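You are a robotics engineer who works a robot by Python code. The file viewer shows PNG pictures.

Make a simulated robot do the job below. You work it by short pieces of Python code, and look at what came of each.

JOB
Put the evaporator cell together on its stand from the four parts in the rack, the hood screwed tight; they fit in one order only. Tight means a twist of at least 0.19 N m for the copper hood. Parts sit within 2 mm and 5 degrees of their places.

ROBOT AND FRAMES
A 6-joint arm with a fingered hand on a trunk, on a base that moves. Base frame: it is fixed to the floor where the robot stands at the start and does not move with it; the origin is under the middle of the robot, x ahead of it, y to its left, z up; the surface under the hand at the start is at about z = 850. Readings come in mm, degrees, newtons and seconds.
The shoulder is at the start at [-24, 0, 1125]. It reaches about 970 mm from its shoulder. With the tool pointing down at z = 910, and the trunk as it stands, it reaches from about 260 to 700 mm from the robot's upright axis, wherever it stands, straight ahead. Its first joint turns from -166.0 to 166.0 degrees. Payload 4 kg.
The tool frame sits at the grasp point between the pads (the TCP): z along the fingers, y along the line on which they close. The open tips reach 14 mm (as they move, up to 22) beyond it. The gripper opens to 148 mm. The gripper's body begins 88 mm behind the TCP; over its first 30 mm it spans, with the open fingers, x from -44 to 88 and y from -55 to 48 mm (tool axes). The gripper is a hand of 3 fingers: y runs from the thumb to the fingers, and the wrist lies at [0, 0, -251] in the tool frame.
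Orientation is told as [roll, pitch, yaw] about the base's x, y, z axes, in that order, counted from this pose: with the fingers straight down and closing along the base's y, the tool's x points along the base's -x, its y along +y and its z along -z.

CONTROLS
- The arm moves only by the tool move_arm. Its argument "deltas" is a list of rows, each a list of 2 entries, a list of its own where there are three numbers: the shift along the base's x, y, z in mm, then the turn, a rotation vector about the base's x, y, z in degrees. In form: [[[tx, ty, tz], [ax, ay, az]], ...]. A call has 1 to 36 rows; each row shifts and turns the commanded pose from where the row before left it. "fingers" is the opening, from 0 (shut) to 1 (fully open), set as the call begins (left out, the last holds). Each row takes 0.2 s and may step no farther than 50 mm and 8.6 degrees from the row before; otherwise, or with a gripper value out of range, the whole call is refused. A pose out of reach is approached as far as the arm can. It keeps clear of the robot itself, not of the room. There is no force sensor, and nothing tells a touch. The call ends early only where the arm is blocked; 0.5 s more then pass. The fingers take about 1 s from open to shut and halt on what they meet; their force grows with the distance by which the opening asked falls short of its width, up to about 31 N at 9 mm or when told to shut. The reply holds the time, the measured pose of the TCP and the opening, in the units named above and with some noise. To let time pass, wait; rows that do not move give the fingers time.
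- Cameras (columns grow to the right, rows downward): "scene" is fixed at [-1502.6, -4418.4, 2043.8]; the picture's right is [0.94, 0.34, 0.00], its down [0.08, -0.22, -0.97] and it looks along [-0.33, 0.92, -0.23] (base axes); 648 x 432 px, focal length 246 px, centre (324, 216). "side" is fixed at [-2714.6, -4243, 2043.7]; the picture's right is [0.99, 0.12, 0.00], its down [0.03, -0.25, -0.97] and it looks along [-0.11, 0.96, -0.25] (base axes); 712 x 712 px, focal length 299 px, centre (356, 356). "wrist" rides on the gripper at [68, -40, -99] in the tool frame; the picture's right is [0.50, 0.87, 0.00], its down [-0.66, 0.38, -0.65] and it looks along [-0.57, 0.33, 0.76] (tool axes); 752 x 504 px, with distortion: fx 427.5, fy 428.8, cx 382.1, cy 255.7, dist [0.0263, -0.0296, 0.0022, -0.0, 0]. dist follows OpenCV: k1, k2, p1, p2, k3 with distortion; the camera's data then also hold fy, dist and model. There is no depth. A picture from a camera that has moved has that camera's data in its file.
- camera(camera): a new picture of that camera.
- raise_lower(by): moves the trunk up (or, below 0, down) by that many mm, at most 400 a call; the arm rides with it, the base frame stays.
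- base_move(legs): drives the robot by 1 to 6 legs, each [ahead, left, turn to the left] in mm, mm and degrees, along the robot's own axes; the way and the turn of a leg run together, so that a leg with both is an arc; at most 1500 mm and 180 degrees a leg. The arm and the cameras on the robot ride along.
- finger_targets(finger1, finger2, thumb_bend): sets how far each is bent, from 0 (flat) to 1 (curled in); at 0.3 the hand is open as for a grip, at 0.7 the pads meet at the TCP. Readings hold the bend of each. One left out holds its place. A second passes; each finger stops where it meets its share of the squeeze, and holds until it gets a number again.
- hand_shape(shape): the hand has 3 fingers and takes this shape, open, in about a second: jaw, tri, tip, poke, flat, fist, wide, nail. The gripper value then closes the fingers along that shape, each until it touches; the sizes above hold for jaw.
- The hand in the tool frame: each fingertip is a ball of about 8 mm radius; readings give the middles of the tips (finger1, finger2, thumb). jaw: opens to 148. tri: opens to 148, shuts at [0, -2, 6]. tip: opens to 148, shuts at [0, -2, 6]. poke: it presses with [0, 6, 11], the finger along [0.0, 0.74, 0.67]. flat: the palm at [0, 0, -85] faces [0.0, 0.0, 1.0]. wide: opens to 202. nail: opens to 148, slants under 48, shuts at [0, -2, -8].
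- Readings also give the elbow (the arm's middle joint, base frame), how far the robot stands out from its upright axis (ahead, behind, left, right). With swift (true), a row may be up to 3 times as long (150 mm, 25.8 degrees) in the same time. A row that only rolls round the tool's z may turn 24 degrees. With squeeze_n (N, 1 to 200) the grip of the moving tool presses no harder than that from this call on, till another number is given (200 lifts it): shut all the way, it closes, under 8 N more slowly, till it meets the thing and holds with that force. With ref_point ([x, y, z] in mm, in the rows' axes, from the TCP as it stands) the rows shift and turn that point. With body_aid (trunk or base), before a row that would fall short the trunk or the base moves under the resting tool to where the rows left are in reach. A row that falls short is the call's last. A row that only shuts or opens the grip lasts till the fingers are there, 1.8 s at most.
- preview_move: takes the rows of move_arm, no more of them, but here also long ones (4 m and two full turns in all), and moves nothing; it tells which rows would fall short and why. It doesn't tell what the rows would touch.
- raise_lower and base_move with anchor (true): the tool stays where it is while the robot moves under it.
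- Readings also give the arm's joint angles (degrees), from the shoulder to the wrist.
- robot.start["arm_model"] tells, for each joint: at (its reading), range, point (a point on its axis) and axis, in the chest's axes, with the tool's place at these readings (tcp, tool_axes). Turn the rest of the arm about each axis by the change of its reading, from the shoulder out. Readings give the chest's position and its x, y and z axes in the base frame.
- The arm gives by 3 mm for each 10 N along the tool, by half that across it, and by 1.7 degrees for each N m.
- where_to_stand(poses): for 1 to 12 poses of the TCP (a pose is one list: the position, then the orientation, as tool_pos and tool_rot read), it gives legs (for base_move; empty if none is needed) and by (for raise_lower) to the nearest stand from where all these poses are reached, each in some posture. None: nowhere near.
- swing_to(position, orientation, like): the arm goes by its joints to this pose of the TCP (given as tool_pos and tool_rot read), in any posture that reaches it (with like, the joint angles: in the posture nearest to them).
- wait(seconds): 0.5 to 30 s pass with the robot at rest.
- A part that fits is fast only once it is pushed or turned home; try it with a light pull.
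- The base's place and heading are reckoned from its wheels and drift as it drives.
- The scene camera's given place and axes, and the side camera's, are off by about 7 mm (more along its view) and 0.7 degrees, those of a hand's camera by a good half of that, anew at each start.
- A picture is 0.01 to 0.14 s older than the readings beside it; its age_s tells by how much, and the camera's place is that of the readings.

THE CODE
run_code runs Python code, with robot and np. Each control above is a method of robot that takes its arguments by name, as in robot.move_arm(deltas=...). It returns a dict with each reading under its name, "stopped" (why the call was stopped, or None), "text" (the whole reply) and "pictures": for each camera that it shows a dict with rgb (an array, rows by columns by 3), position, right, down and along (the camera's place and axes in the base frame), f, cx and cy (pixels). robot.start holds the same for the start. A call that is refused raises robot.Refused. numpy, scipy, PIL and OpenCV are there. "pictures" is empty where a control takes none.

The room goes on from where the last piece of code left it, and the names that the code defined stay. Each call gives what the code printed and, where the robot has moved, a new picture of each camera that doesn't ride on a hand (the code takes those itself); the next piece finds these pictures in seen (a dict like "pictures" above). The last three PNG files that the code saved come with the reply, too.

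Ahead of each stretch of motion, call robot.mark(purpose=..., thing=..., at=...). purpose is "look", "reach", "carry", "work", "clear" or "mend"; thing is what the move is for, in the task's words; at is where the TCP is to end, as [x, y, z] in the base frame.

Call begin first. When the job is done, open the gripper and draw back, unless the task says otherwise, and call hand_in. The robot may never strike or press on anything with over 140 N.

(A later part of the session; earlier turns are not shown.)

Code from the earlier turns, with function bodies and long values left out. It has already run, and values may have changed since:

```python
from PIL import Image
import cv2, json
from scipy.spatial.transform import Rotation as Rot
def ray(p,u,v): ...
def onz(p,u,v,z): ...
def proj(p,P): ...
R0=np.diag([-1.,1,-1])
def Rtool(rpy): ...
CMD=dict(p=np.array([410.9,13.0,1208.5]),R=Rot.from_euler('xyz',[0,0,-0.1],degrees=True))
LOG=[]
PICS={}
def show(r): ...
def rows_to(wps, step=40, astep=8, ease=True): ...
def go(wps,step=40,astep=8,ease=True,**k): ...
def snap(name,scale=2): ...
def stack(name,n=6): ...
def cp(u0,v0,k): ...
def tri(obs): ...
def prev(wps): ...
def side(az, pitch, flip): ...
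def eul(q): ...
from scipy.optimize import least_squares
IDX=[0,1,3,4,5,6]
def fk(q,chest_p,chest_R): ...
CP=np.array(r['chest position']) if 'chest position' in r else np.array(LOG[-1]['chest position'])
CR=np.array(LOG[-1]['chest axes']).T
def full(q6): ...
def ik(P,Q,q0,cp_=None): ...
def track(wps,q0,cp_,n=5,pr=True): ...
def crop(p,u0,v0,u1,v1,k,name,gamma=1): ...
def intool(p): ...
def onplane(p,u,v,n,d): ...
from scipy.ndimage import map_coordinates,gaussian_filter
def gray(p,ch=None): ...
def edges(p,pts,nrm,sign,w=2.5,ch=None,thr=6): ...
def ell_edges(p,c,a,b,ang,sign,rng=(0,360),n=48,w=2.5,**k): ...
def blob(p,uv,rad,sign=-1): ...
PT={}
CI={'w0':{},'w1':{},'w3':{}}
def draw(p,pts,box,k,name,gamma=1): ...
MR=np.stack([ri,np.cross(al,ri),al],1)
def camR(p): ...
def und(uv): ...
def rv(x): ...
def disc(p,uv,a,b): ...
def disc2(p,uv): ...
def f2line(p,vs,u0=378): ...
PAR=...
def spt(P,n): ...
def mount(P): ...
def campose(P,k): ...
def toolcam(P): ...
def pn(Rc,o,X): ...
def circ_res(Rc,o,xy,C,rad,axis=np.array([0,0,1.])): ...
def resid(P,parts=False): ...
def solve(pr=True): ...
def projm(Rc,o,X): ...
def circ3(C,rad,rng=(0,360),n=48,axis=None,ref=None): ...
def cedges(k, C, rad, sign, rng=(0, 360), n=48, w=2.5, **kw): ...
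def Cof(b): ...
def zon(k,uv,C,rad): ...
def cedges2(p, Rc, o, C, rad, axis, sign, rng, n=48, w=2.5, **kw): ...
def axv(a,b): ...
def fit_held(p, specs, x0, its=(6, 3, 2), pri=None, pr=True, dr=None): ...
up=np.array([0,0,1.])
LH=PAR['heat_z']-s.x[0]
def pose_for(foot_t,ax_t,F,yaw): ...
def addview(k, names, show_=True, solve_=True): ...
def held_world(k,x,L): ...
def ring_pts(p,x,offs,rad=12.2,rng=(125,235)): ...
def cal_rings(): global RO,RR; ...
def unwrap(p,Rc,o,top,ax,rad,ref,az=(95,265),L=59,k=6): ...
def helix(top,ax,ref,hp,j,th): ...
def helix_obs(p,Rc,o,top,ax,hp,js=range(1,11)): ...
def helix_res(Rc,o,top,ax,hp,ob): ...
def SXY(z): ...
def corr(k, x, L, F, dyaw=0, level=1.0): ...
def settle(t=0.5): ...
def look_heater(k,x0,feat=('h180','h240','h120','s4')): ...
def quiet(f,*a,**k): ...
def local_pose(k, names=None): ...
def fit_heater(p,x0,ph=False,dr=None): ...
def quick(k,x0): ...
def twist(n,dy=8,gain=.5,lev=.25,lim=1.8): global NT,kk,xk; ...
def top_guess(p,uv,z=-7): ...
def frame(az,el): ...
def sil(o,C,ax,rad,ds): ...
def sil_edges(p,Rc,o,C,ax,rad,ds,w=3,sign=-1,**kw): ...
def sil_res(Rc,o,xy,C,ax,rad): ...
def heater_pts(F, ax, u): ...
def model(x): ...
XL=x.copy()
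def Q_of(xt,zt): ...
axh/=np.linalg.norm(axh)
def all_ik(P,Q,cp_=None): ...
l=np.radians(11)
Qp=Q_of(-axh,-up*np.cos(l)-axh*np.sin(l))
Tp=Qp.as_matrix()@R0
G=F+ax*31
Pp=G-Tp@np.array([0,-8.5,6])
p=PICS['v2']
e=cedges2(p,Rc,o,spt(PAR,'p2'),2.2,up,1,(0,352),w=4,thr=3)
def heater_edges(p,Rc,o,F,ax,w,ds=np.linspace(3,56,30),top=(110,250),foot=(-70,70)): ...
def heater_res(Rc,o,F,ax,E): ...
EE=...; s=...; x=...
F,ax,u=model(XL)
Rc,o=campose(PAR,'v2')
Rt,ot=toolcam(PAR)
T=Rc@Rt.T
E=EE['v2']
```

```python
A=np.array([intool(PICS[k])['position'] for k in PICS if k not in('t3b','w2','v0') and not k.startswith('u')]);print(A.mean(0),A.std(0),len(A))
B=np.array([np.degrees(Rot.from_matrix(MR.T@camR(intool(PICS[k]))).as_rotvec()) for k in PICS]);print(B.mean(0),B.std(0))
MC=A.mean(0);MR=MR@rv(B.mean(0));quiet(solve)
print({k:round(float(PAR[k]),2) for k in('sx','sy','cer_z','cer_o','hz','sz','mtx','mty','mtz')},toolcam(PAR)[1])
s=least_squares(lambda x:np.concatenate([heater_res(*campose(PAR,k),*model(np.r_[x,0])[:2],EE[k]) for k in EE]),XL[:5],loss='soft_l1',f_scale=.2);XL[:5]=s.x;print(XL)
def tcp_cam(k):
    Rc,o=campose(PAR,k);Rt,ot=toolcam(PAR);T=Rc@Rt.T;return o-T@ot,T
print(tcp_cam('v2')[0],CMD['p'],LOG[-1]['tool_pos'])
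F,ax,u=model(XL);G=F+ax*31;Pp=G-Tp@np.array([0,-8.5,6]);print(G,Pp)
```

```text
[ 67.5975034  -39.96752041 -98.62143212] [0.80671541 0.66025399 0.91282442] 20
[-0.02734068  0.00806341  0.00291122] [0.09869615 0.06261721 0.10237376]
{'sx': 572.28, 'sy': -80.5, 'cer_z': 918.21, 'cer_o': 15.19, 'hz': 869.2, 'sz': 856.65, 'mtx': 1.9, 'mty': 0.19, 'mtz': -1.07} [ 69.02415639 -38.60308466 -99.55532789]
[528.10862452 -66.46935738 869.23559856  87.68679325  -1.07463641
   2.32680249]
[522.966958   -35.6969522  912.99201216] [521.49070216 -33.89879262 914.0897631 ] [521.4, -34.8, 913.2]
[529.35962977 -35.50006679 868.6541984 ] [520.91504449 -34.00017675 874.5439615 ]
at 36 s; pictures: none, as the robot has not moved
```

```python
Pc=Pp+[-0.8,1.0,0.5]
r=go([(Pc+[0,0,20],None),(Pc,None)],step=10)
p=stack('v3',6)
Image.fromarray(p['rgb']).resize((1504,1008),Image.LANCZOS).save('a.png')
Rt,ot=toolcam(PAR)
def fit_side(p,F0,ax0,ws=(6,3,2),**k):
    # heater foot and axis in the tool frame
    Rt,ot=toolcam(PAR);e1=np.cross(ax0,[0,1.,0]);e1/=np.linalg.norm(e1);e2=np.cross(ax0,e1)
    def m(x): a=ax0+np.radians(x[3])*e1+np.radians(x[4])*e2;return x[:3],a/np.linalg.norm(a)
    x=np.r_[F0,0,0]
    for w in ws:
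        E=heater_edges(p,Rt,ot,*m(x),w,**k);s=least_squares(lambda x:heater_res(Rt,ot,*m(x),E),x,loss='soft_l1',f_scale=.15);x=s.x
    Fa,a=m(x);print('foot',Fa.round(2),'axis',a.round(4),'mid',(Fa+31*a).round(2),'med res',np.median(np.abs(s.fun)).round(2));return Fa,a,E
tp,T=tcp_cam('v3');print(tp,T.T@(F-tp),T.T@ax)
Fh,ah,E=fit_side(p,T.T@(F-tp),T.T@ax,top=None)
draw(p,E['sil']+[E['foot']],(270,70,500,340),5,'b')
```

```text
t 37.8 pos [520.5, -33.5, 875.9] rot [-0.2, 11.0, 87.5] w 51.0 stop None | cmd [520.1 -33.  875. ] [ 0.  11.  87.6]
   tips [[28.6, 17.0, 5.6], [-29.3, 17.5, 5.9], [0.3, -33.6, 5.8]] q [-1.6, 38.1, 0.0, 93.9, -16.9, 42.3, -163.3] base [4.5, 1.5, -0.1]
pos sd [0. 0. 0.] dir sd [0. 0. 0.]
[559.4 -83.8 985.4] taken
[521.60667368 -34.87689973 875.53095626] [29.47834682 -7.83722022 12.23091664] [-0.98460004  0.0023326  -0.17480653]
foot [29.12 -7.32 14.43] axis [-0.9824  0.003  -0.1869] mid [-1.33 -7.23  8.63] med res 0.06
at 38 s; pictures: scene, side, a.png, b.png
```

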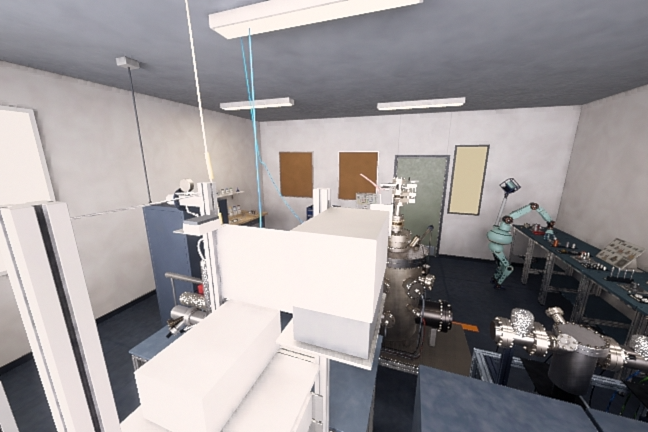

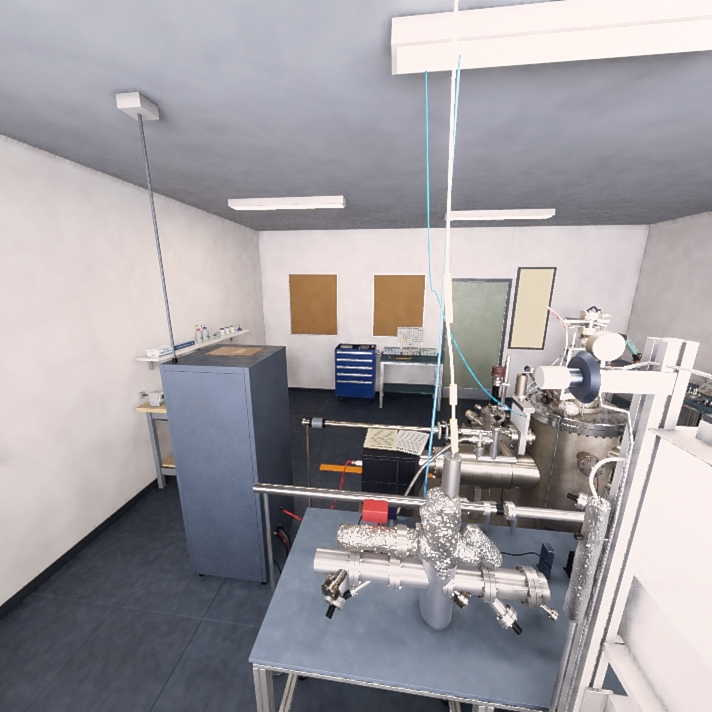

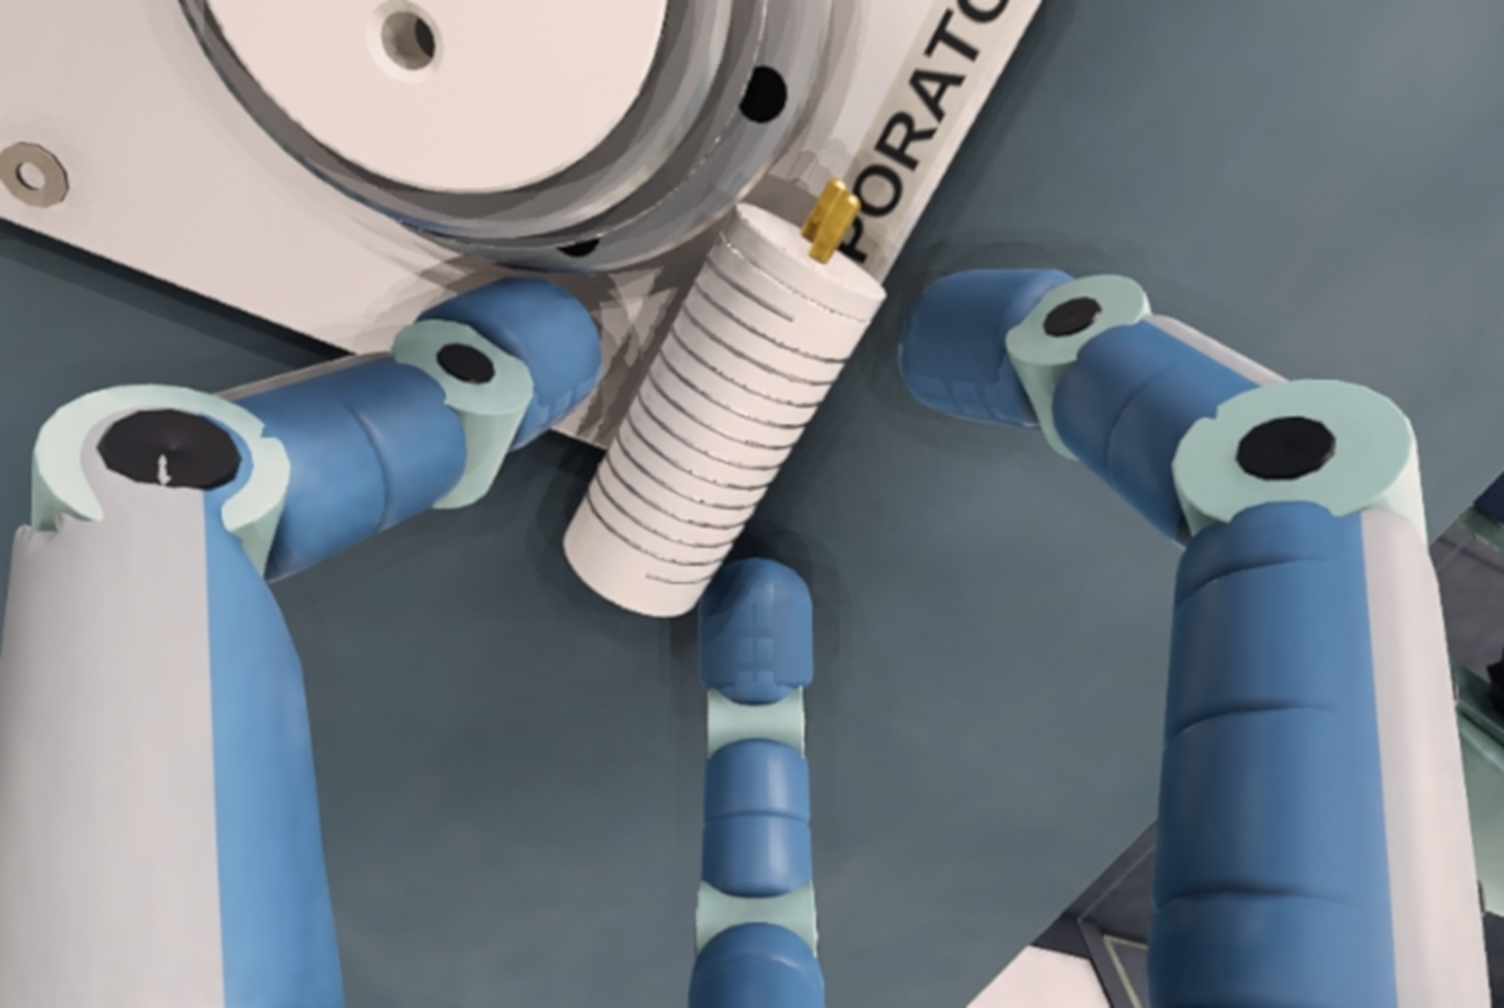

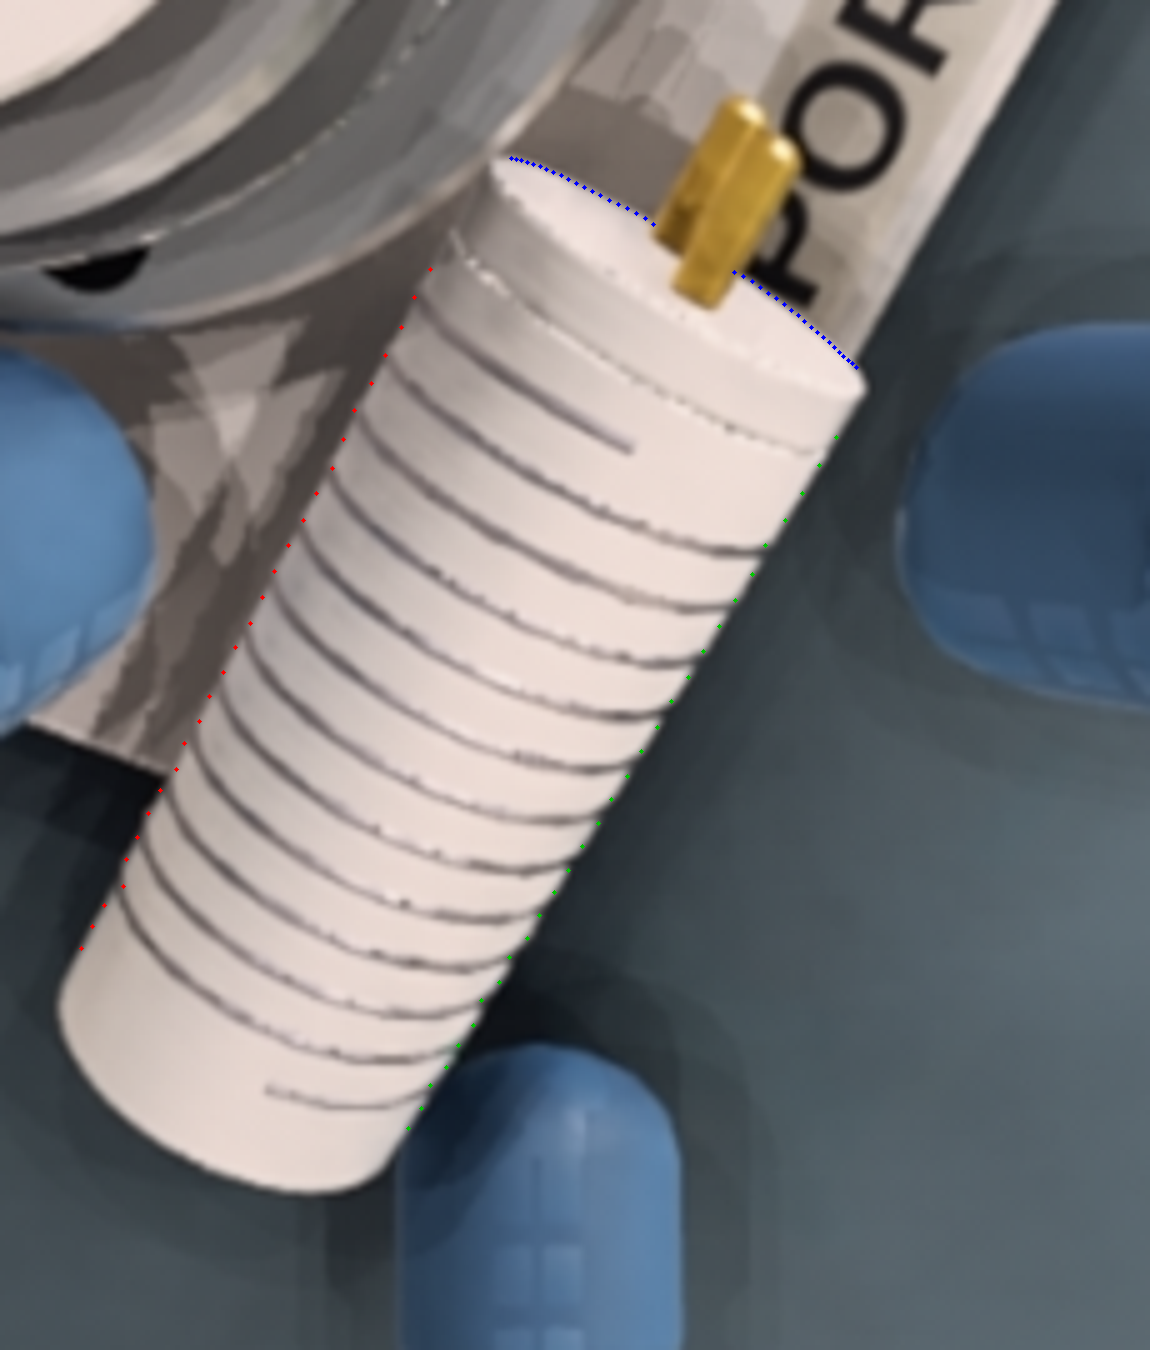

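```python
r=go([(CMD['p']+[-0.6,0.5,-1.5],None)],fingers=0.0,squeeze_n=10)
for i in range(2):
    r=robot.wait(seconds=0.5);LOG.append(r);print(r['time'],r['fingertips'],r['bend'],r['grip_width'])
p=stack('v4',6)
Fh,ah,E=fit_side(p,Fh+[0,-.7,-2],ah,top=None)
draw(p,E['sil']+[E['foot']],(270,70,500,340),5,'b')
```

```text
t 38.4 pos [520.5, -33.0, 873.4] rot [-0.3, 11.0, 87.5] w 37.1 stop None | cmd [519.5 -32.5 873.5] [ 0.  11.  87.6]
   tips [[23.2, 12.9, 5.5], [-23.7, 14.1, 5.6], [-0.3, -27.4, 5.9]] q [-1.7, 38.2, 0.0, 94.1, -17.0, 42.1, -163.1] base [4.5, 1.5, -0.1]
38.9 [[18.2, 11.8, 5.9], [-19.2, 10.8, 5.7], [0.0, -24.0, 5.5]] [0.62, 0.63, 0.61] 31.3
39.4 [[15.0, 10.2, 4.7], [-16.1, 9.8, 5.3], [0.4, -22.6, 5.1]] [0.65, 0.65, 0.61] 30.0
pos sd [0. 0. 0.] dir sd [0. 0. 0.]
[557.9 -83.2 983.3] taken
foot [ 32.47 -11.98   3.78] axis [-0.9671  0.0309 -0.2524] mid [  2.49 -11.03  -4.04] med res 0.1
at 39 s; pictures: scene, side, b.png
```

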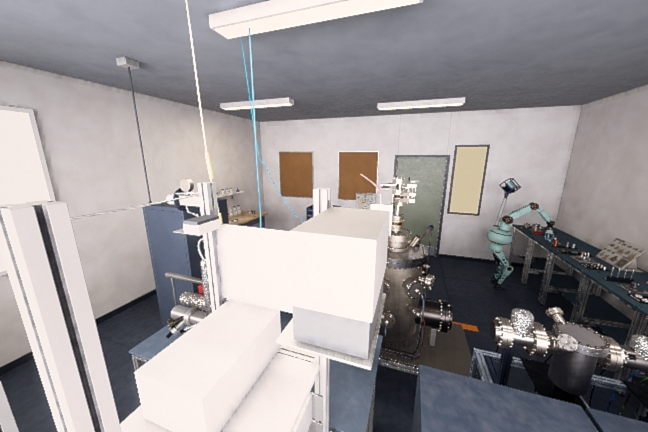

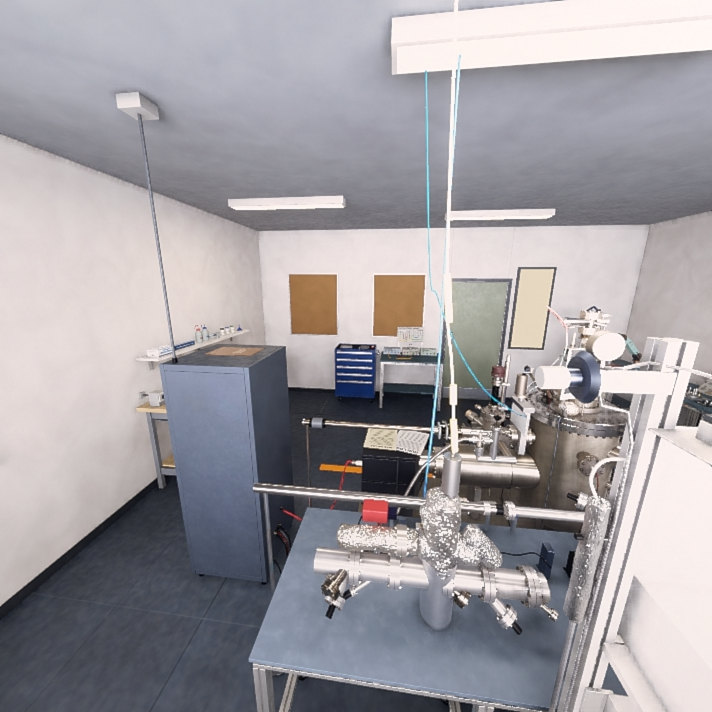

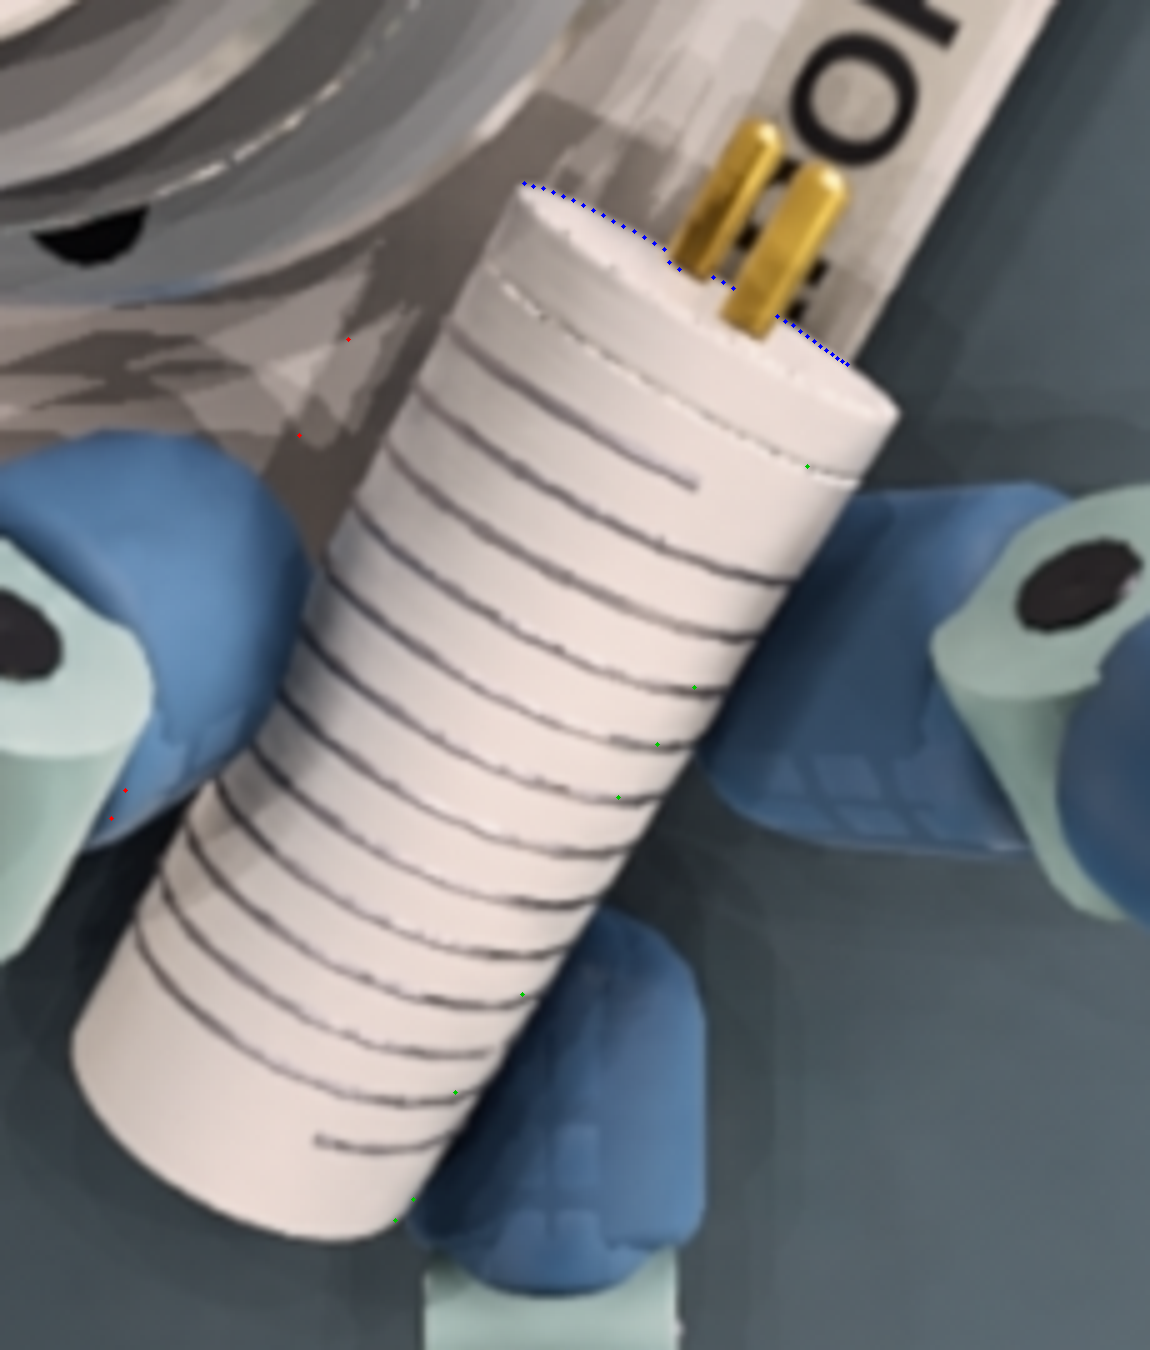

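```python
# heater frame: origin at the foot face, z toward the open end, x toward the wire's ends
HD=dict(L=58.,r=12.0,wr=12.25,w0=8.0,wp=44/12,pa=6.,pr=1.4,pl=9.,eb=0.25)
def hel(t,D): return np.c_[D['wr']*np.cos(t*HSG),D['wr']*np.sin(t*HSG),D['w0']+D['wp']*t/(2*np.pi)]
HSG=1
def fingermask(p):
    a=p['rgb'].astype(float);m=((a[...,2]-a[...,0]>32)&(a[...,2]-a[...,1]>17))|((a[...,1]-a[...,0]>4)&(a[...,1]>115)&(a[...,1]>a[...,2]))
    return cv2.dilate(m.astype(np.uint8),np.ones((3,3)))>0
def h_obs(p,Rc,o,F,R,D,w,ends=True):
    g=gray(p);O={};ax=R[:,2]
    # wire
    t=np.arange(.2,24*np.pi-.2,.09);X=F+hel(t,D)@R.T;n=X-F;n-=np.outer(n@ax,ax);v=o-X;v-=np.outer(v@ax,ax)
    ok=(n*v).sum(1)/np.linalg.norm(n,axis=1)/np.linalg.norm(v,axis=1)>.55;t=t[ok]
    A=projm(Rc,o,F+hel(t,D)@R.T);B=projm(Rc,o,F+hel(t+.01,D)@R.T)-A;N=np.c_[B[:,1],-B[:,0]];N/=np.linalg.norm(N,axis=1)[:,None]
    s=np.arange(-min(w,3.5),min(w,3.5)+.01,.1);pr=map_coordinates(g,[A[:,1:]+N[:,1:]*s,A[:,:1]+N[:,:1]*s],order=3,prefilter=False);i=pr.argmin(1)
    rr=map_coordinates(p['rgb'][...,0].astype(float)-p['rgb'][...,2],[A[:,1],A[:,0]],order=1)
    ok=(i>0)&(i<len(s)-1)&(np.minimum(pr[:,0],pr[:,-1])-pr.min(1)>8)&(rr>0)
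    O['w']=(t[ok],(A+N*s[i][:,None])[ok])
    O['s']=np.vstack(sil_edges(p,Rc,o,F,ax,D['r']+.07,np.linspace(1,57,45),w,ch=[1,0,0],thr=12))
    ch=[1,0,-1]
    O['p']=[np.vstack(sil_edges(p,Rc,o,F+R[:,0]*sg*D['pa'],ax,D['pr'],np.linspace(-7,-2.5,10),min(w,2.5),ch=ch,thr=10)) for sg in(1,-1)]
    O['t']=[]
    for sg in(1,-1):
        C=F+R[:,0]*sg*D['pa']-ax*(D['pl']-D['pr']);v=(C-o)/np.linalg.norm(C-o)
        Y=circ3(C,D['pr'],(-50,50),9,v,-ax);A=projm(Rc,o,Y);N=A-projm(Rc,o,C);N/=np.linalg.norm(N,axis=1)[:,None]
        O['t'].append(edges(p,A,N,-1,min(w,2.5),ch=ch,thr=8))
    return O
def h_res(Rc,o,F,R,D,O,parts=False):
    ax=R[:,2];t,uv=O['w'];xy=und(uv);a=pn(Rc,o,F+hel(t,D)@R.T);b=pn(Rc,o,F+hel(t+.01,D)@R.T)-a;b/=np.linalg.norm(b,axis=1)[:,None]
    out=[((xy-a)[:,0]*b[:,1]-(xy-a)[:,1]*b[:,0])*428*.6,sil_res(Rc,o,und(O['s']),F,ax,D['r'])-D['eb']]
    for sg,e,e2 in zip((1,-1),O['p'],O['t']):
        C=F+R[:,0]*sg*D['pa']
        if len(e):out.append(sil_res(Rc,o,und(e),C,ax,D['pr']))
        if len(e2):
            C=C-ax*(D['pl']-D['pr']);d=np.c_[und(e2),np.ones(len(e2))]@Rc.T;d/=np.linalg.norm(d,axis=1)[:,None]
            out.append((np.linalg.norm(np.cross(d,C-o),axis=1)-D['pr'])*428/np.linalg.norm(C-o))
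    return out if parts else np.concatenate(out)
def h_fit(p,Rc,o,F,R,ws=(4,3,2,2),dr=None):
    for w in ws:
        O=h_obs(p,Rc,o,F,R,HD,w);s=least_squares(lambda x:h_res(Rc,o,F+x[:3],rv(x[3:])@R,HD,O),np.zeros(6),loss='cauchy',f_scale=.3)
        F=F+s.x[:3];R=rv(s.x[3:])@R
    if dr: draw(p,[O['w'][1],O['s']]+[e for e in O['p']+O['t'] if len(e)],*dr)
    return F,R,O,[round(float(np.median(np.abs(e))),2) for e in h_res(Rc,o,F,R,HD,O,True)]
def pnp(Rc,o,X,uv,F,R):
    s=least_squares(lambda x:((pn(Rc,o,F+x[:3]+np.array(X)@(rv(x[3:])@R).T)-und(uv))*428).ravel(),np.zeros(6));print('pnp',s.fun.round(1));return F+s.x[:3],rv(s.x[3:])@R
F,ax,u=model(XL);RW=np.stack([u,np.cross(ax,u),ax],1);FW=F-ax*.3
for HSG in(1,-1):
    print(HSG,h_fit(PICS['v2'],*campose(PAR,'v2'),FW,RW)[3])
```

```text
1 [0.06, 0.16, 0.11, 0.95, 0.14]
-1 [0.4, 0.18, 0.1, 0.58, 0.07, 0.07]
at 39 s; pictures: none, as the robot has not moved
```

```python
HSG=1
Rc,o=campose(PAR,'v3')
PT['v3']={};CI['v3']={};addview('v3',['s3','h180']);CI['v3']['cer_o']=cedges('v3',SXY(PAR['cer_z']),15.1,-1,(-180,180),n=90,w=6);PT['v3'].pop('h180');quiet(solve)
print({k:round(float(PAR[k]),2) for k in('sx','sy','cer_z','cer_o','hz','sz','mtx','mty','mtz')},toolcam(PAR)[1],[round(PAR['v3_%d'%i],2) for i in range(6)])
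FW,RW,_,_=h_fit(PICS['v2'],*campose(PAR,'v2'),FW,RW)
ks=['r','wr','wp','pr','pl','eb','pa']
for it in range(3):
    OO={k:h_obs(PICS[k],*campose(PAR,k),FW,RW,HD,3 if it==0 else 2) for k in('v1','v2','v3')}
    def f(x):
        D=dict(HD);D.update(zip(ks,x[6:6+len(ks)]));out=[]
        for j,k in enumerate(OO):
            e=x[6+len(ks)+3*j:][:3];Rc,o=campose(PAR,k);out+=[h_res(Rc,o+e,FW+x[:3],rv(x[3:6])@RW,D,OO[k]),e/.15*.3]
        return np.concatenate(out+[[(D['pa']-6)*10,(D['pl']-9)*.5]])
    s=least_squares(f,np.r_[np.zeros(6),[HD[k] for k in ks],np.zeros(9)],loss='cauchy',f_scale=.3)
    FW=FW+s.x[:3];RW=rv(s.x[3:6])@RW;HD.update(zip(ks,s.x[6:6+len(ks)]))
print(HD,FW,RW.round(3),s.x[-9:].round(2))
Rt,ot=toolcam(PAR);tp,T=tcp_cam('v3');F3,R3=T.T@(FW-tp),T.T@RW;print('v3 in tool',F3,R3.round(3))
fq=cp(270,70,5)
MK=[[12.2,0,8],[12.2,0,52],[6,0,-7.6],[-6,0,-7.6],[6,0,0]]
F4,R4=pnp(Rt,ot,MK,[fq(697,484),fq(316,1138),fq(822,190),fq(759,143),fq(745,322)],F3,R3)
F4,R4,O,e=h_fit(PICS['v4'],Rt,ot,F4,R4,dr=((270,70,500,340),5,'b'));print(F4.round(2),R4.round(3),e,'mid',(F4+R4[:,2]*31).round(1))
```

```text
v3 s3 [16.7 87.7] [16.5 87.1]
numpy/_core/fromnumeric.py:3860: RuntimeWarning: Mean of empty slice.
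  return _methods._mean(a, axis=axis, dtype=dtype,
numpy/_core/_methods.py:144: RuntimeWarning: invalid value encountered in scalar divide
  ret = ret.dtype.type(ret / rcount)
Traceback (most recent call last):
  File "code52", line 4, in <module>
    PT['v3']={};CI['v3']={};addview('v3',['s3','h180']);CI['v3']['cer_o']=cedges('v3',SXY(PAR['cer_z']),15.1,-1,(-180,180),n=90,w=6);PT['v3'].pop('h180');quiet(solve)
                            ~~~~~~~^^^^^^^^^^^^^^^^^^^^
  File "code25", line 9, in addview
    for rad in(4.6,3.9): b=blob(p,b,rad*428/dist*max(1,np.linalg.norm(X-o)/dist*.9))
                           ~~~~^^^^^^^^^^^^^^^^^^^^^^^^^^^^^^^^^^^^^^^^^^^^^^^^^^^^^
  File "code14", line 25, in blob
    yy,xx=np.mgrid[int(v)-12:int(v)+13,int(u)-12:int(u)+13];yy=yy.clip(0,503);xx=xx.clip(0,751);d=np.hypot(xx-u,yy-v);G=g[yy,xx]
                   ~~~^^^
ValueError: cannot convert float NaN to integer
at 39 s; pictures: none, as the robot has not moved
```

```python
CI['v3']['cer_o']=cedges('v3',SXY(PAR['cer_z']),15.1,-1,(-180,180),n=90,w=6);quiet(solve)
print({k:round(float(PAR[k]),2) for k in('sx','sy','cer_z','cer_o','hz','sz','mtx','mty','mtz')},toolcam(PAR)[1],[round(PAR['v3_%d'%i],2) for i in range(6)])
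FW,RW,_,_=h_fit(PICS['v2'],*campose(PAR,'v2'),FW,RW)
ks=['r','wr','wp','pr','pl','eb','pa']
for it in range(3):
    OO={k:h_obs(PICS[k],*campose(PAR,k),FW,RW,HD,3 if it==0 else 2) for k in('v1','v2','v3')}
    def f(x):
        D=dict(HD);D.update(zip(ks,x[6:6+len(ks)]));out=[]
        for j,k in enumerate(OO):
            e=x[6+len(ks)+3*j:][:3];Rc,o=campose(PAR,k);out+=[h_res(Rc,o+e,FW+x[:3],rv(x[3:6])@RW,D,OO[k]),e/.15*.3]
        return np.concatenate(out+[[(D['pa']-6)*10,(D['pl']-9)*.5]])
    s=least_squares(f,np.r_[np.zeros(6),[HD[k] for k in ks],np.zeros(9)],loss='cauchy',f_scale=.3)
    FW=FW+s.x[:3];RW=rv(s.x[3:6])@RW;HD.update(zip(ks,s.x[6:6+len(ks)]))
print(HD,FW,RW.round(3),s.x[-9:].round(2))
Rt,ot=toolcam(PAR);tp,T=tcp_cam('v3');F3,R3=T.T@(FW-tp),T.T@RW;print('v3 in tool',F3,R3.round(3))
fq=cp(270,70,5)
MK=[[12.2,0,8],[12.2,0,52],[6,0,-7.6],[-6,0,-7.6],[6,0,0]]
F4,R4=pnp(Rt,ot,MK,[fq(697,484),fq(316,1138),fq(822,190),fq(759,143),fq(745,322)],F3,R3)
F4,R4,O,e=h_fit(PICS['v4'],Rt,ot,F4,R4,dr=((270,70,500,340),5,'b'));print(F4.round(2),R4.round(3),e,'mid',(F4+R4[:,2]*31).round(1))
```

```text
{'sx': 572.28, 'sy': -80.52, 'cer_z': 918.4, 'cer_o': 15.19, 'hz': 869.41, 'sz': 856.85, 'mtx': 1.87, 'mty': 0.31, 'mtz': -1.18} [ 68.99456025 -38.61364528 -99.71747307] [np.float64(0.02), np.float64(0.09), np.float64(-0.09), np.float64(0.01), np.float64(0.0), np.float64(0.01)]
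{'L': 58.0, 'r': np.float64(12.0758233074459), 'wr': np.float64(11.726606750284072), 'w0': 8.0, 'wp': np.float64(3.6612706441812874), 'pa': np.float64(5.995990736379675), 'pr': np.float64(1.4171685757347097), 'pl': np.float64(8.228729688458568), 'eb': np.float64(-0.1368594860999207)} [528.07113707 -67.6011639  869.05851055] [[ 0.055  0.998  0.042]
 [-0.003 -0.042  0.999]
 [ 0.998 -0.055  0.001]] [ 0.14 -0.04  0.01 -0.14  0.01  0.08 -0.    0.03 -0.12]
v3 in tool [30.66339459 -7.83931745 12.56041451] [[ 0.194 -0.011 -0.981]
 [-0.056 -0.998  0.   ]
 [-0.979  0.055 -0.194]]
pnp [ 0.1  0.8 -0.  -0.2 -0.  -0.5 -0.1  0.5  0.1 -0.5]
[30.87 -6.03 10.79] [[ 0.237  0.025 -0.971]
 [ 0.07  -0.998 -0.009]
 [-0.969 -0.066 -0.239]] [0.12, 0.15, 0.11, 0.09, 0.09, 0.17] mid [ 0.8 -6.3  3.4]
at 39 s; pictures: b.png
```

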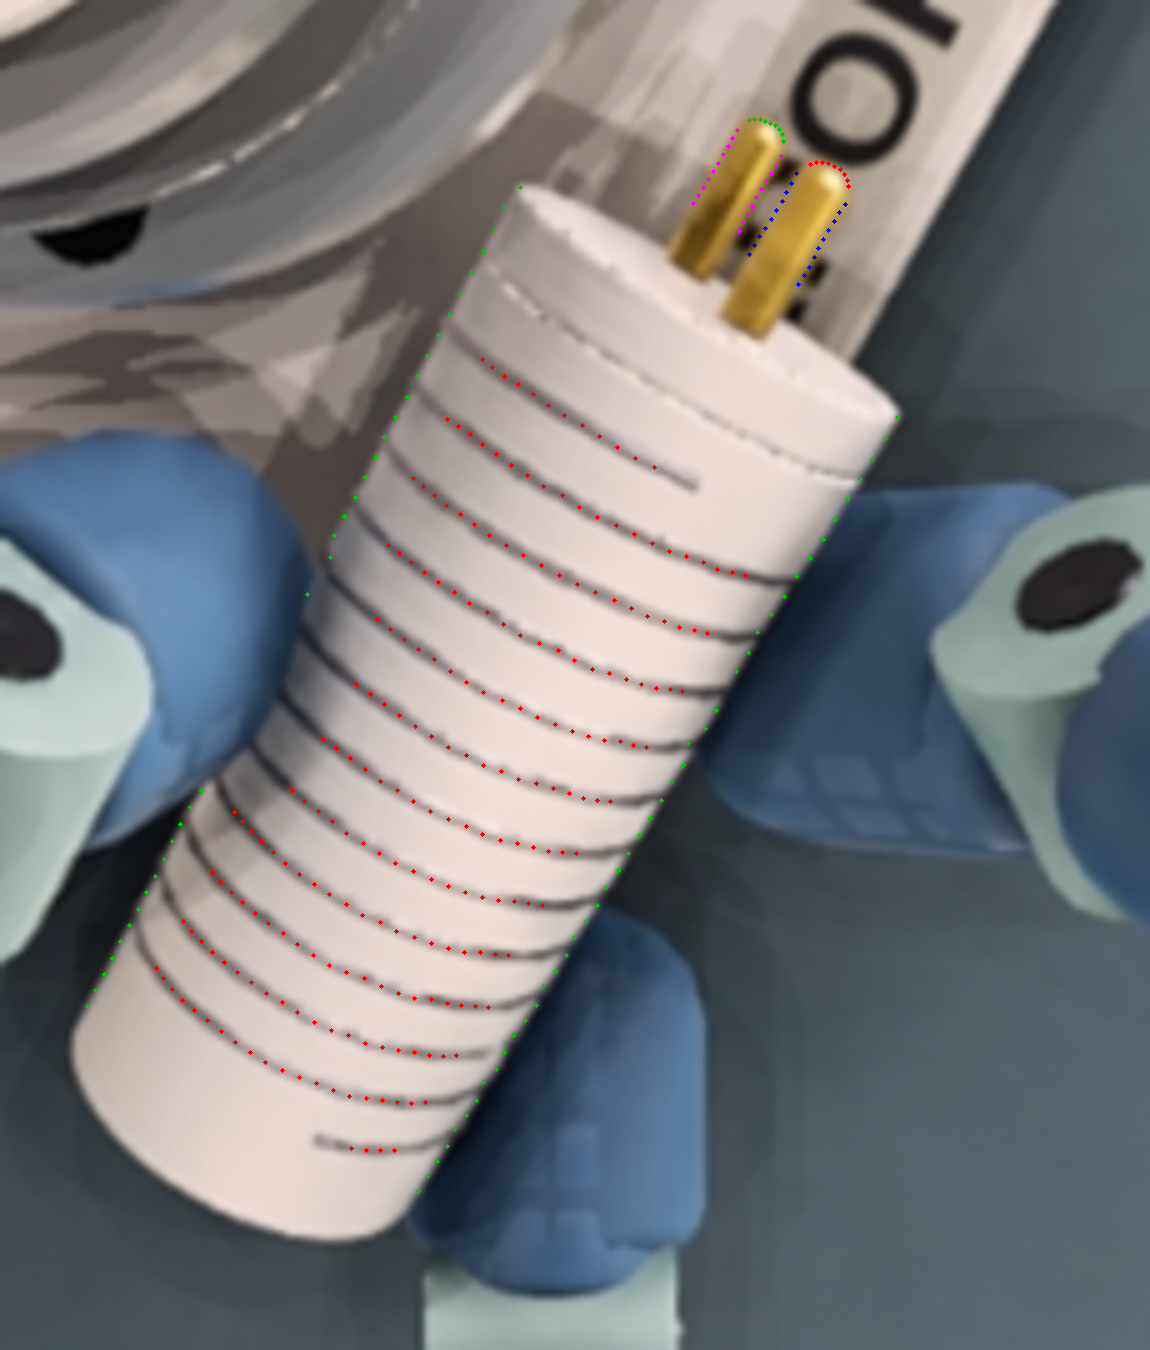

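```python
robot.mark(purpose='carry',thing='heater (white wound tube)',at=[572,-80,975])
r=go([(CMD['p']+[-3,2,25],None),(CMD['p']+[-8,10,70],None)],step=18)
p=stack('v5',4)
F5,R5,O,e=h_fit(p,Rt,ot,F4,R4,dr=((270,70,500,340),5,'b'));print(F5.round(2),R5.round(3),e,'mid',(F5+R5[:,2]*31).round(1))
def pose_heater(Ft,Rh,Fw,sgn=1):
    Rw=np.stack([[0,sgn,0.],np.cross(up,[0,sgn,0.]),up],1);T=Rw@Rh.T
    return np.array(Fw)-T@Ft,Rot.from_matrix(T@R0.T)
Ph,Qh=pose_heater(F5,R5,SXY(PAR['cer_z']+8.2+25));print(Ph,eul(Qh),(Qh.as_matrix()@R0).round(2))
def joint_path(q0,P1,Q1,q1guess,via,n):
    q1,e=ik(P1,Q1,q1guess);print('end',q1.round(0),e);out=[]
    from scipy.interpolate import CubicSpline
    pts=np.array([CMD['p']]+via+[P1]);cs=CubicSpline(np.linspace(0,1,len(pts)),pts,bc_type='natural');q=np.array(q0,float)
    for t in np.linspace(0,1,n+1)[1:]:
        s=t if t in(0,1) else .35*(.5-.5*np.cos(np.pi*t))+.65*t
        T=fk(np.array(q0)+(q1-q0)*s,CP,CR)[1];Q=Rot.from_matrix(T@R0.T) if t<1 else Q1
        out.append((cs(s),Q))
    return out
def check_path(path,q0):
    q=np.array(q0,float);P0,Q0=CMD['p'],CMD['R'];rows=[]
    for P,Q in path:
        q,e=ik(P,Q,q);T=Q.as_matrix()@R0;pts=fk(q,CP,CR)[2]
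        row=[(P-P0).round(3).tolist(),np.degrees((Q*Q0.inv()).as_rotvec()).round(3).tolist()];rows.append(row);P0,Q0=P,Q
        print(P.round(0),q[IDX].round(0),'e%.1f'%e,'step %.0f %.1f'%(np.linalg.norm(row[0]),np.linalg.norm(row[1])),'cam',(P+T@np.array([88,-45,-100])).round(0),'wrist',pts[5].round(0))
    return rows
path=joint_path(r['joint angles'],Ph+[0,0,25],Qh,[-15,54,0,73,-74,95,47],[np.array([535,-25,1005.])],30)
rows=check_path(path,r['joint angles'])
```

```text
t 40.9 pos [512.5, -22.9, 942.8] rot [-0.3, 11.0, 87.5] w 29.9 stop None | cmd [511.5 -22.5 943.5] [ 0.  11.  87.6]
   tips [[14.7, 9.0, 5.2], [-14.8, 9.0, 5.0], [0.2, -23.9, 6.1]] q [-2.7, 30.3, 0.0, 95.1, -15.2, 48.9, -164.6] base [4.5, 1.5, -0.1]
pos sd [0. 0. 0.] dir sd [0. 0. 0.]
[ 550.3  -73.3 1053.9] taken
[30.93 -7.94 12.92] [[ 0.303  0.01  -0.953]
 [ 0.057 -0.998  0.007]
 [-0.951 -0.057 -0.303]] [0.13, 0.24, 0.16, 0.07, 0.06, 0.14] mid [ 1.4 -7.7  3.5]
[579.79564868 -77.13348718 985.05039426] [  1.37320133 -72.36862655 -88.01946091] [[-0.01  1.    0.06]
 [ 0.3   0.06 -0.95]
 [-0.95  0.01 -0.3 ]]
end [-15.  50.   0.  77. -71.  87.  46.] 8.738006434182444e-13
[512. -22. 947.] [  -3.   30.   94.  -16.   50. -160.] e0.0 step 4 4.0 cam [ 549.  -91. 1064.] wrist [ 516.   31. 1192.]
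[513. -22. 951.] [  -4.   31.   93.  -18.   52. -155.] e0.0 step 4 4.2 cam [ 545.  -91. 1069.] wrist [ 520.   37. 1194.]
[514. -21. 955.] [  -4.   31.   92.  -19.   54. -149.] e0.0 step 4 4.6 cam [ 540.  -89. 1075.] wrist [ 524.   43. 1197.]
[515. -21. 959.] [  -5.   31.   91.  -20.   56. -143.] e0.0 step 4 4.9 cam [ 534.  -87. 1081.] wrist [ 527.   49. 1199.]
[516. -20. 963.] [  -6.   32.   90.  -22.   58. -137.] e0.0 step 5 5.2 cam [ 528.  -84. 1088.] wrist [ 531.   57. 1201.]
[518. -20. 968.] [  -7.   32.   89.  -23.   60. -131.] e0.0 step 5 5.6 cam [ 521.  -79. 1095.] wrist [ 535.   64. 1203.]
[519. -19. 972.] [  -7.   33.   88.  -25.   62. -124.] e0.0 step 5 5.9 cam [ 514.  -74. 1102.] wrist [ 538.   72. 1205.]
[520. -19. 977.] [  -8.   33.   86.  -26.   64. -117.] e0.0 step 5 6.2 cam [ 507.  -67. 1109.] wrist [ 542.   80. 1206.]
[522. -19. 982.] [  -9.   34.   85.  -28.   66. -110.] e0.0 step 5 6.4 cam [ 499.  -59. 1115.] wrist [ 545.   89. 1207.]
[524. -19. 986.] [ -10.   34.   84.  -30.   68. -102.] e0.0 step 5 6.7 cam [ 492.  -50. 1120.] wrist [ 548.   97. 1207.]
[526. -20. 991.] [-11.  35.  83. -32.  70. -94.] e0.0 step 5 6.9 cam [ 485.  -40. 1124.] wrist [ 551.  105. 1207.]
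[528. -20. 995.] [-11.  36.  82. -34.  72. -87.] e0.0 step 5 7.1 cam [ 478.  -30. 1126.] wrist [ 553.  113. 1205.]
[530. -22. 999.] [-12.  36.  81. -36.  74. -79.] e0.0 step 5 7.3 cam [ 471.  -18. 1126.] wrist [ 555.  121. 1203.]
[ 532.  -23. 1002.] [-13.  37.  80. -38.  76. -71.] e0.0 step 4 7.5 cam [ 466.   -7. 1125.] wrist [ 558.  129. 1200.]
[ 535.  -25. 1005.] [-13.  38.  79. -40.  77. -63.] e0.0 step 4 7.6 cam [ 461.    4. 1121.] wrist [ 559.  135. 1196.]
[ 538.  -27. 1007.] [-14.  39.  79. -42.  78. -54.] e0.0 step 4 7.6 cam [ 458.   15. 1115.] wrist [ 561.  141. 1191.]
[ 541.  -30. 1009.] [-14.  40.  78. -44.  80. -46.] e0.0 step 5 7.7 cam [ 456.   24. 1107.] wrist [ 562.  147. 1185.]
[ 544.  -33. 1011.] [-15.  40.  78. -47.  81. -38.] e0.0 step 5 7.7 cam [ 455.   33. 1097.] wrist [ 563.  151. 1179.]
[ 547.  -37. 1012.] [-15.  41.  77. -49.  82. -30.] e0.0 step 5 7.6 cam [ 456.   40. 1085.] wrist [ 564.  155. 1172.]
[ 551.  -41. 1012.] [-15.  42.  77. -51.  82. -22.] e0.0 step 5 7.5 cam [ 458.   46. 1072.] wrist [ 565.  158. 1164.]
[ 554.  -45. 1013.] [-15.  43.  77. -53.  83. -14.] e0.0 step 5 7.4 cam [ 461.   51. 1059.] wrist [ 566.  161. 1156.]
[ 557.  -49. 1013.] [-16.  44.  77. -56.  84.  -6.] e0.0 step 5 7.3 cam [ 466.   54. 1045.] wrist [ 566.  163. 1148.]
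[ 560.  -53. 1013.] [-16.  45.  76. -58.  84.   1.] e0.0 step 5 7.1 cam [ 472.   55. 1031.] wrist [ 566.  164. 1139.]
[ 564.  -56. 1013.] [-16.  46.  76. -60.  85.   9.] e0.0 step 5 6.8 cam [ 479.   56. 1017.] wrist [ 566.  164. 1131.]
[ 567.  -60. 1012.] [-16.  46.  76. -62.  85.  16.] e0.0 step 5 6.6 cam [ 486.   55. 1004.] wrist [ 566.  165. 1123.]
[ 570.  -64. 1012.] [-16.  47.  76. -64.  86.  22.] e0.0 step 5 6.3 cam [494.  53. 992.] wrist [ 566.  164. 1115.]
[ 572.  -68. 1011.] [-16.  48.  76. -66.  86.  29.] e0.0 step 5 5.9 cam [503.  51. 982.] wrist [ 566.  164. 1107.]
[ 575.  -71. 1011.] [-15.  48.  76. -68.  87.  35.] e0.0 step 4 5.6 cam [512.  48. 972.] wrist [ 566.  163. 1100.]
[ 578.  -74. 1010.] [-15.  49.  77. -69.  87.  40.] e0.0 step 4 5.2 cam [520.  45. 963.] wrist [ 566.  162. 1093.]
[ 580.  -77. 1010.] [-15.  50.  77. -71.  87.  46.] e0.0 step 4 4.8 cam [528.  42. 956.] wrist [ 566.  161. 1086.]
at 41 s; pictures: scene, side, b.png
```

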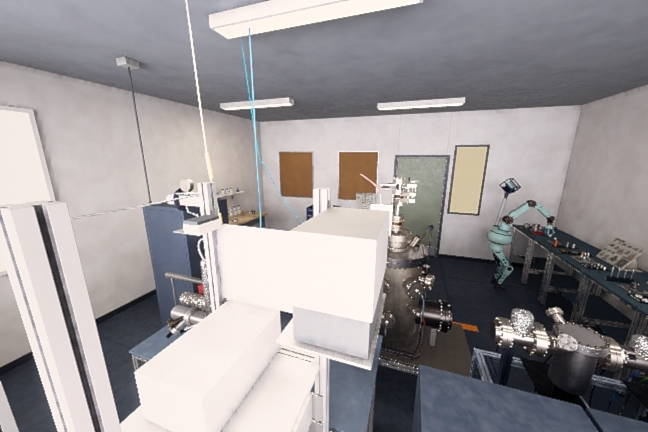

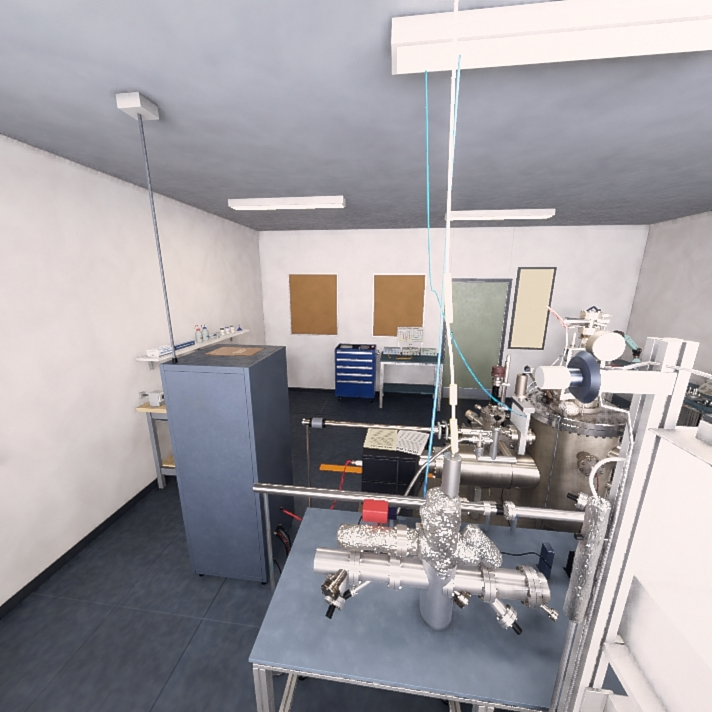

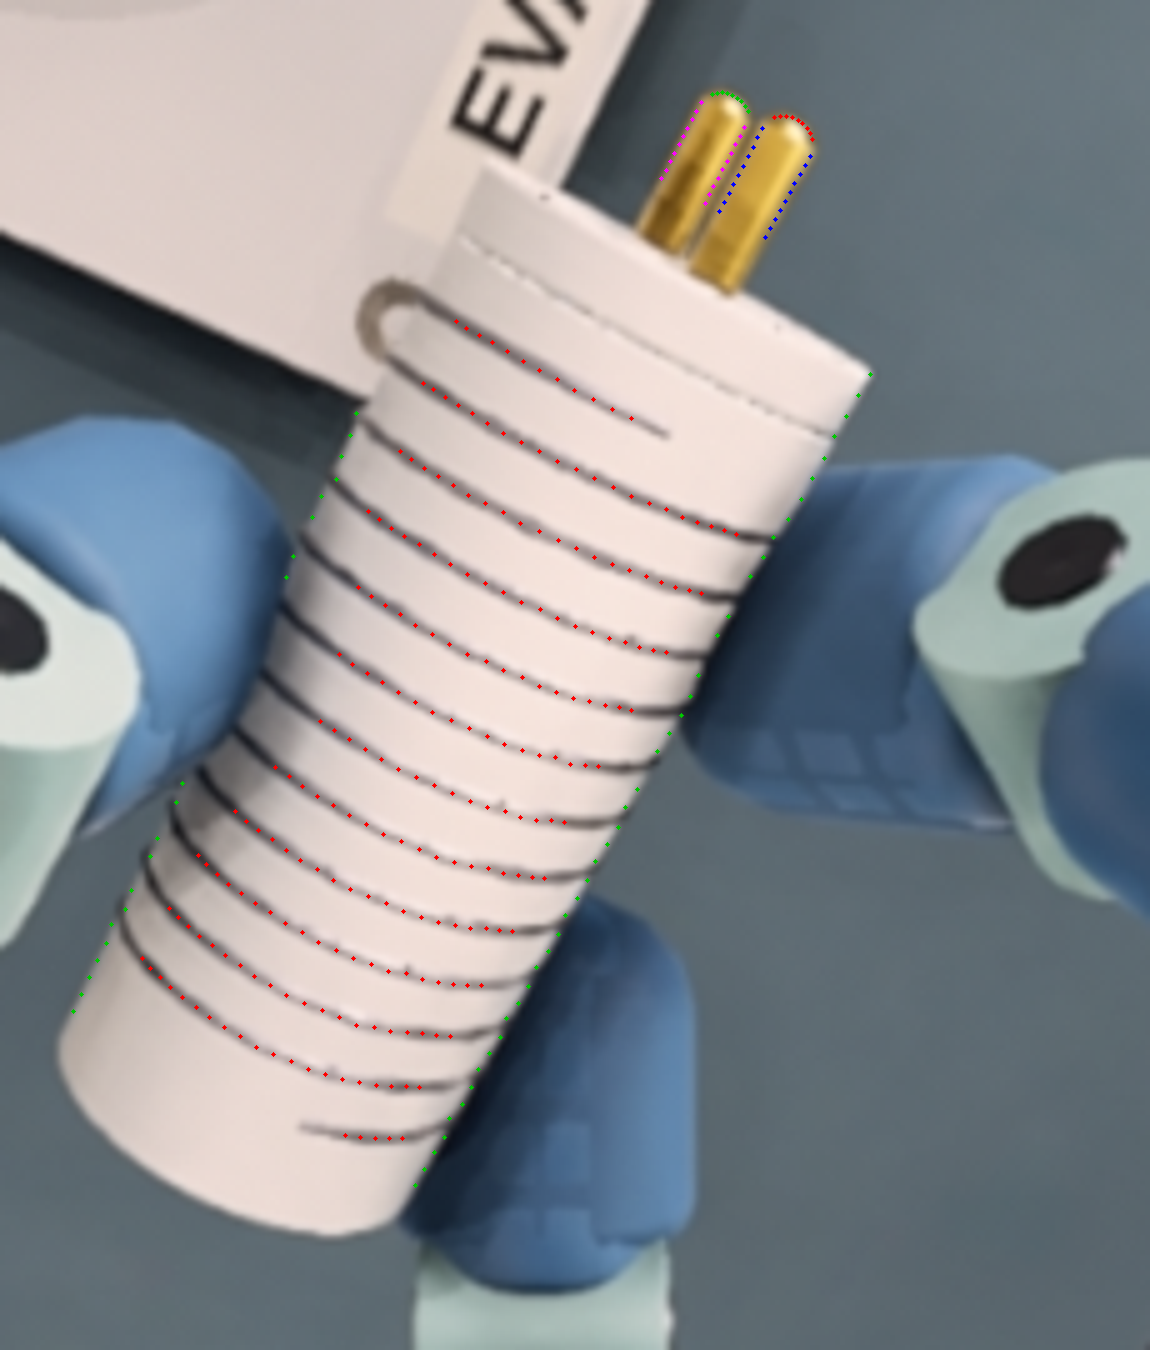

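```python
def hstat(k,F0,R0_,dr=None,n=2):
    p=quiet(stack,k,n);Rt,ot=toolcam(PAR);F_,R_,O,e=h_fit(p,Rt,ot,F0,R0_,dr=dr)
    print(k,'t',LOG[-1]['time'],'foot',F_.round(2),'mid',(F_+R_[:,2]*31).round(1),'pitch %.1f side %.1f roll %.1f'%tuple(np.degrees([np.arcsin(-R_[2,2]),np.arcsin(R_[1,2]),np.arcsin(R_[1,0])])),e,LOG[-1]['fingertips'])
    return F_,R_
Fk,Rk=F5,R5
for i in range(2):
    LOG.append(robot.wait(seconds=0.5));Fk,Rk=hstat('v6',Fk,Rk)
```

```text
v6 t 41.4 foot [30.98 -8.41 12.57] mid [ 1.3 -8.1  3.7] pitch 16.6 side 0.6 roll 3.4 [0.12, 0.26, 0.18, 0.09, 0.07, 0.16] [[15.8, 9.4, 4.6], [-14.8, 9.0, 5.0], [0.2, -25.4, 6.1]]
v6 t 41.9 foot [30.94 -8.39 12.64] mid [ 1.2 -8.1  3.8] pitch 16.7 side 0.6 roll 3.4 [0.12, 0.26, 0.19, 0.08, 0.05, 0.11] [[15.8, 9.4, 4.6], [-14.8, 9.0, 5.0], [0.2, -25.4, 6.1]]
at 42 s; pictures: scene, side
```

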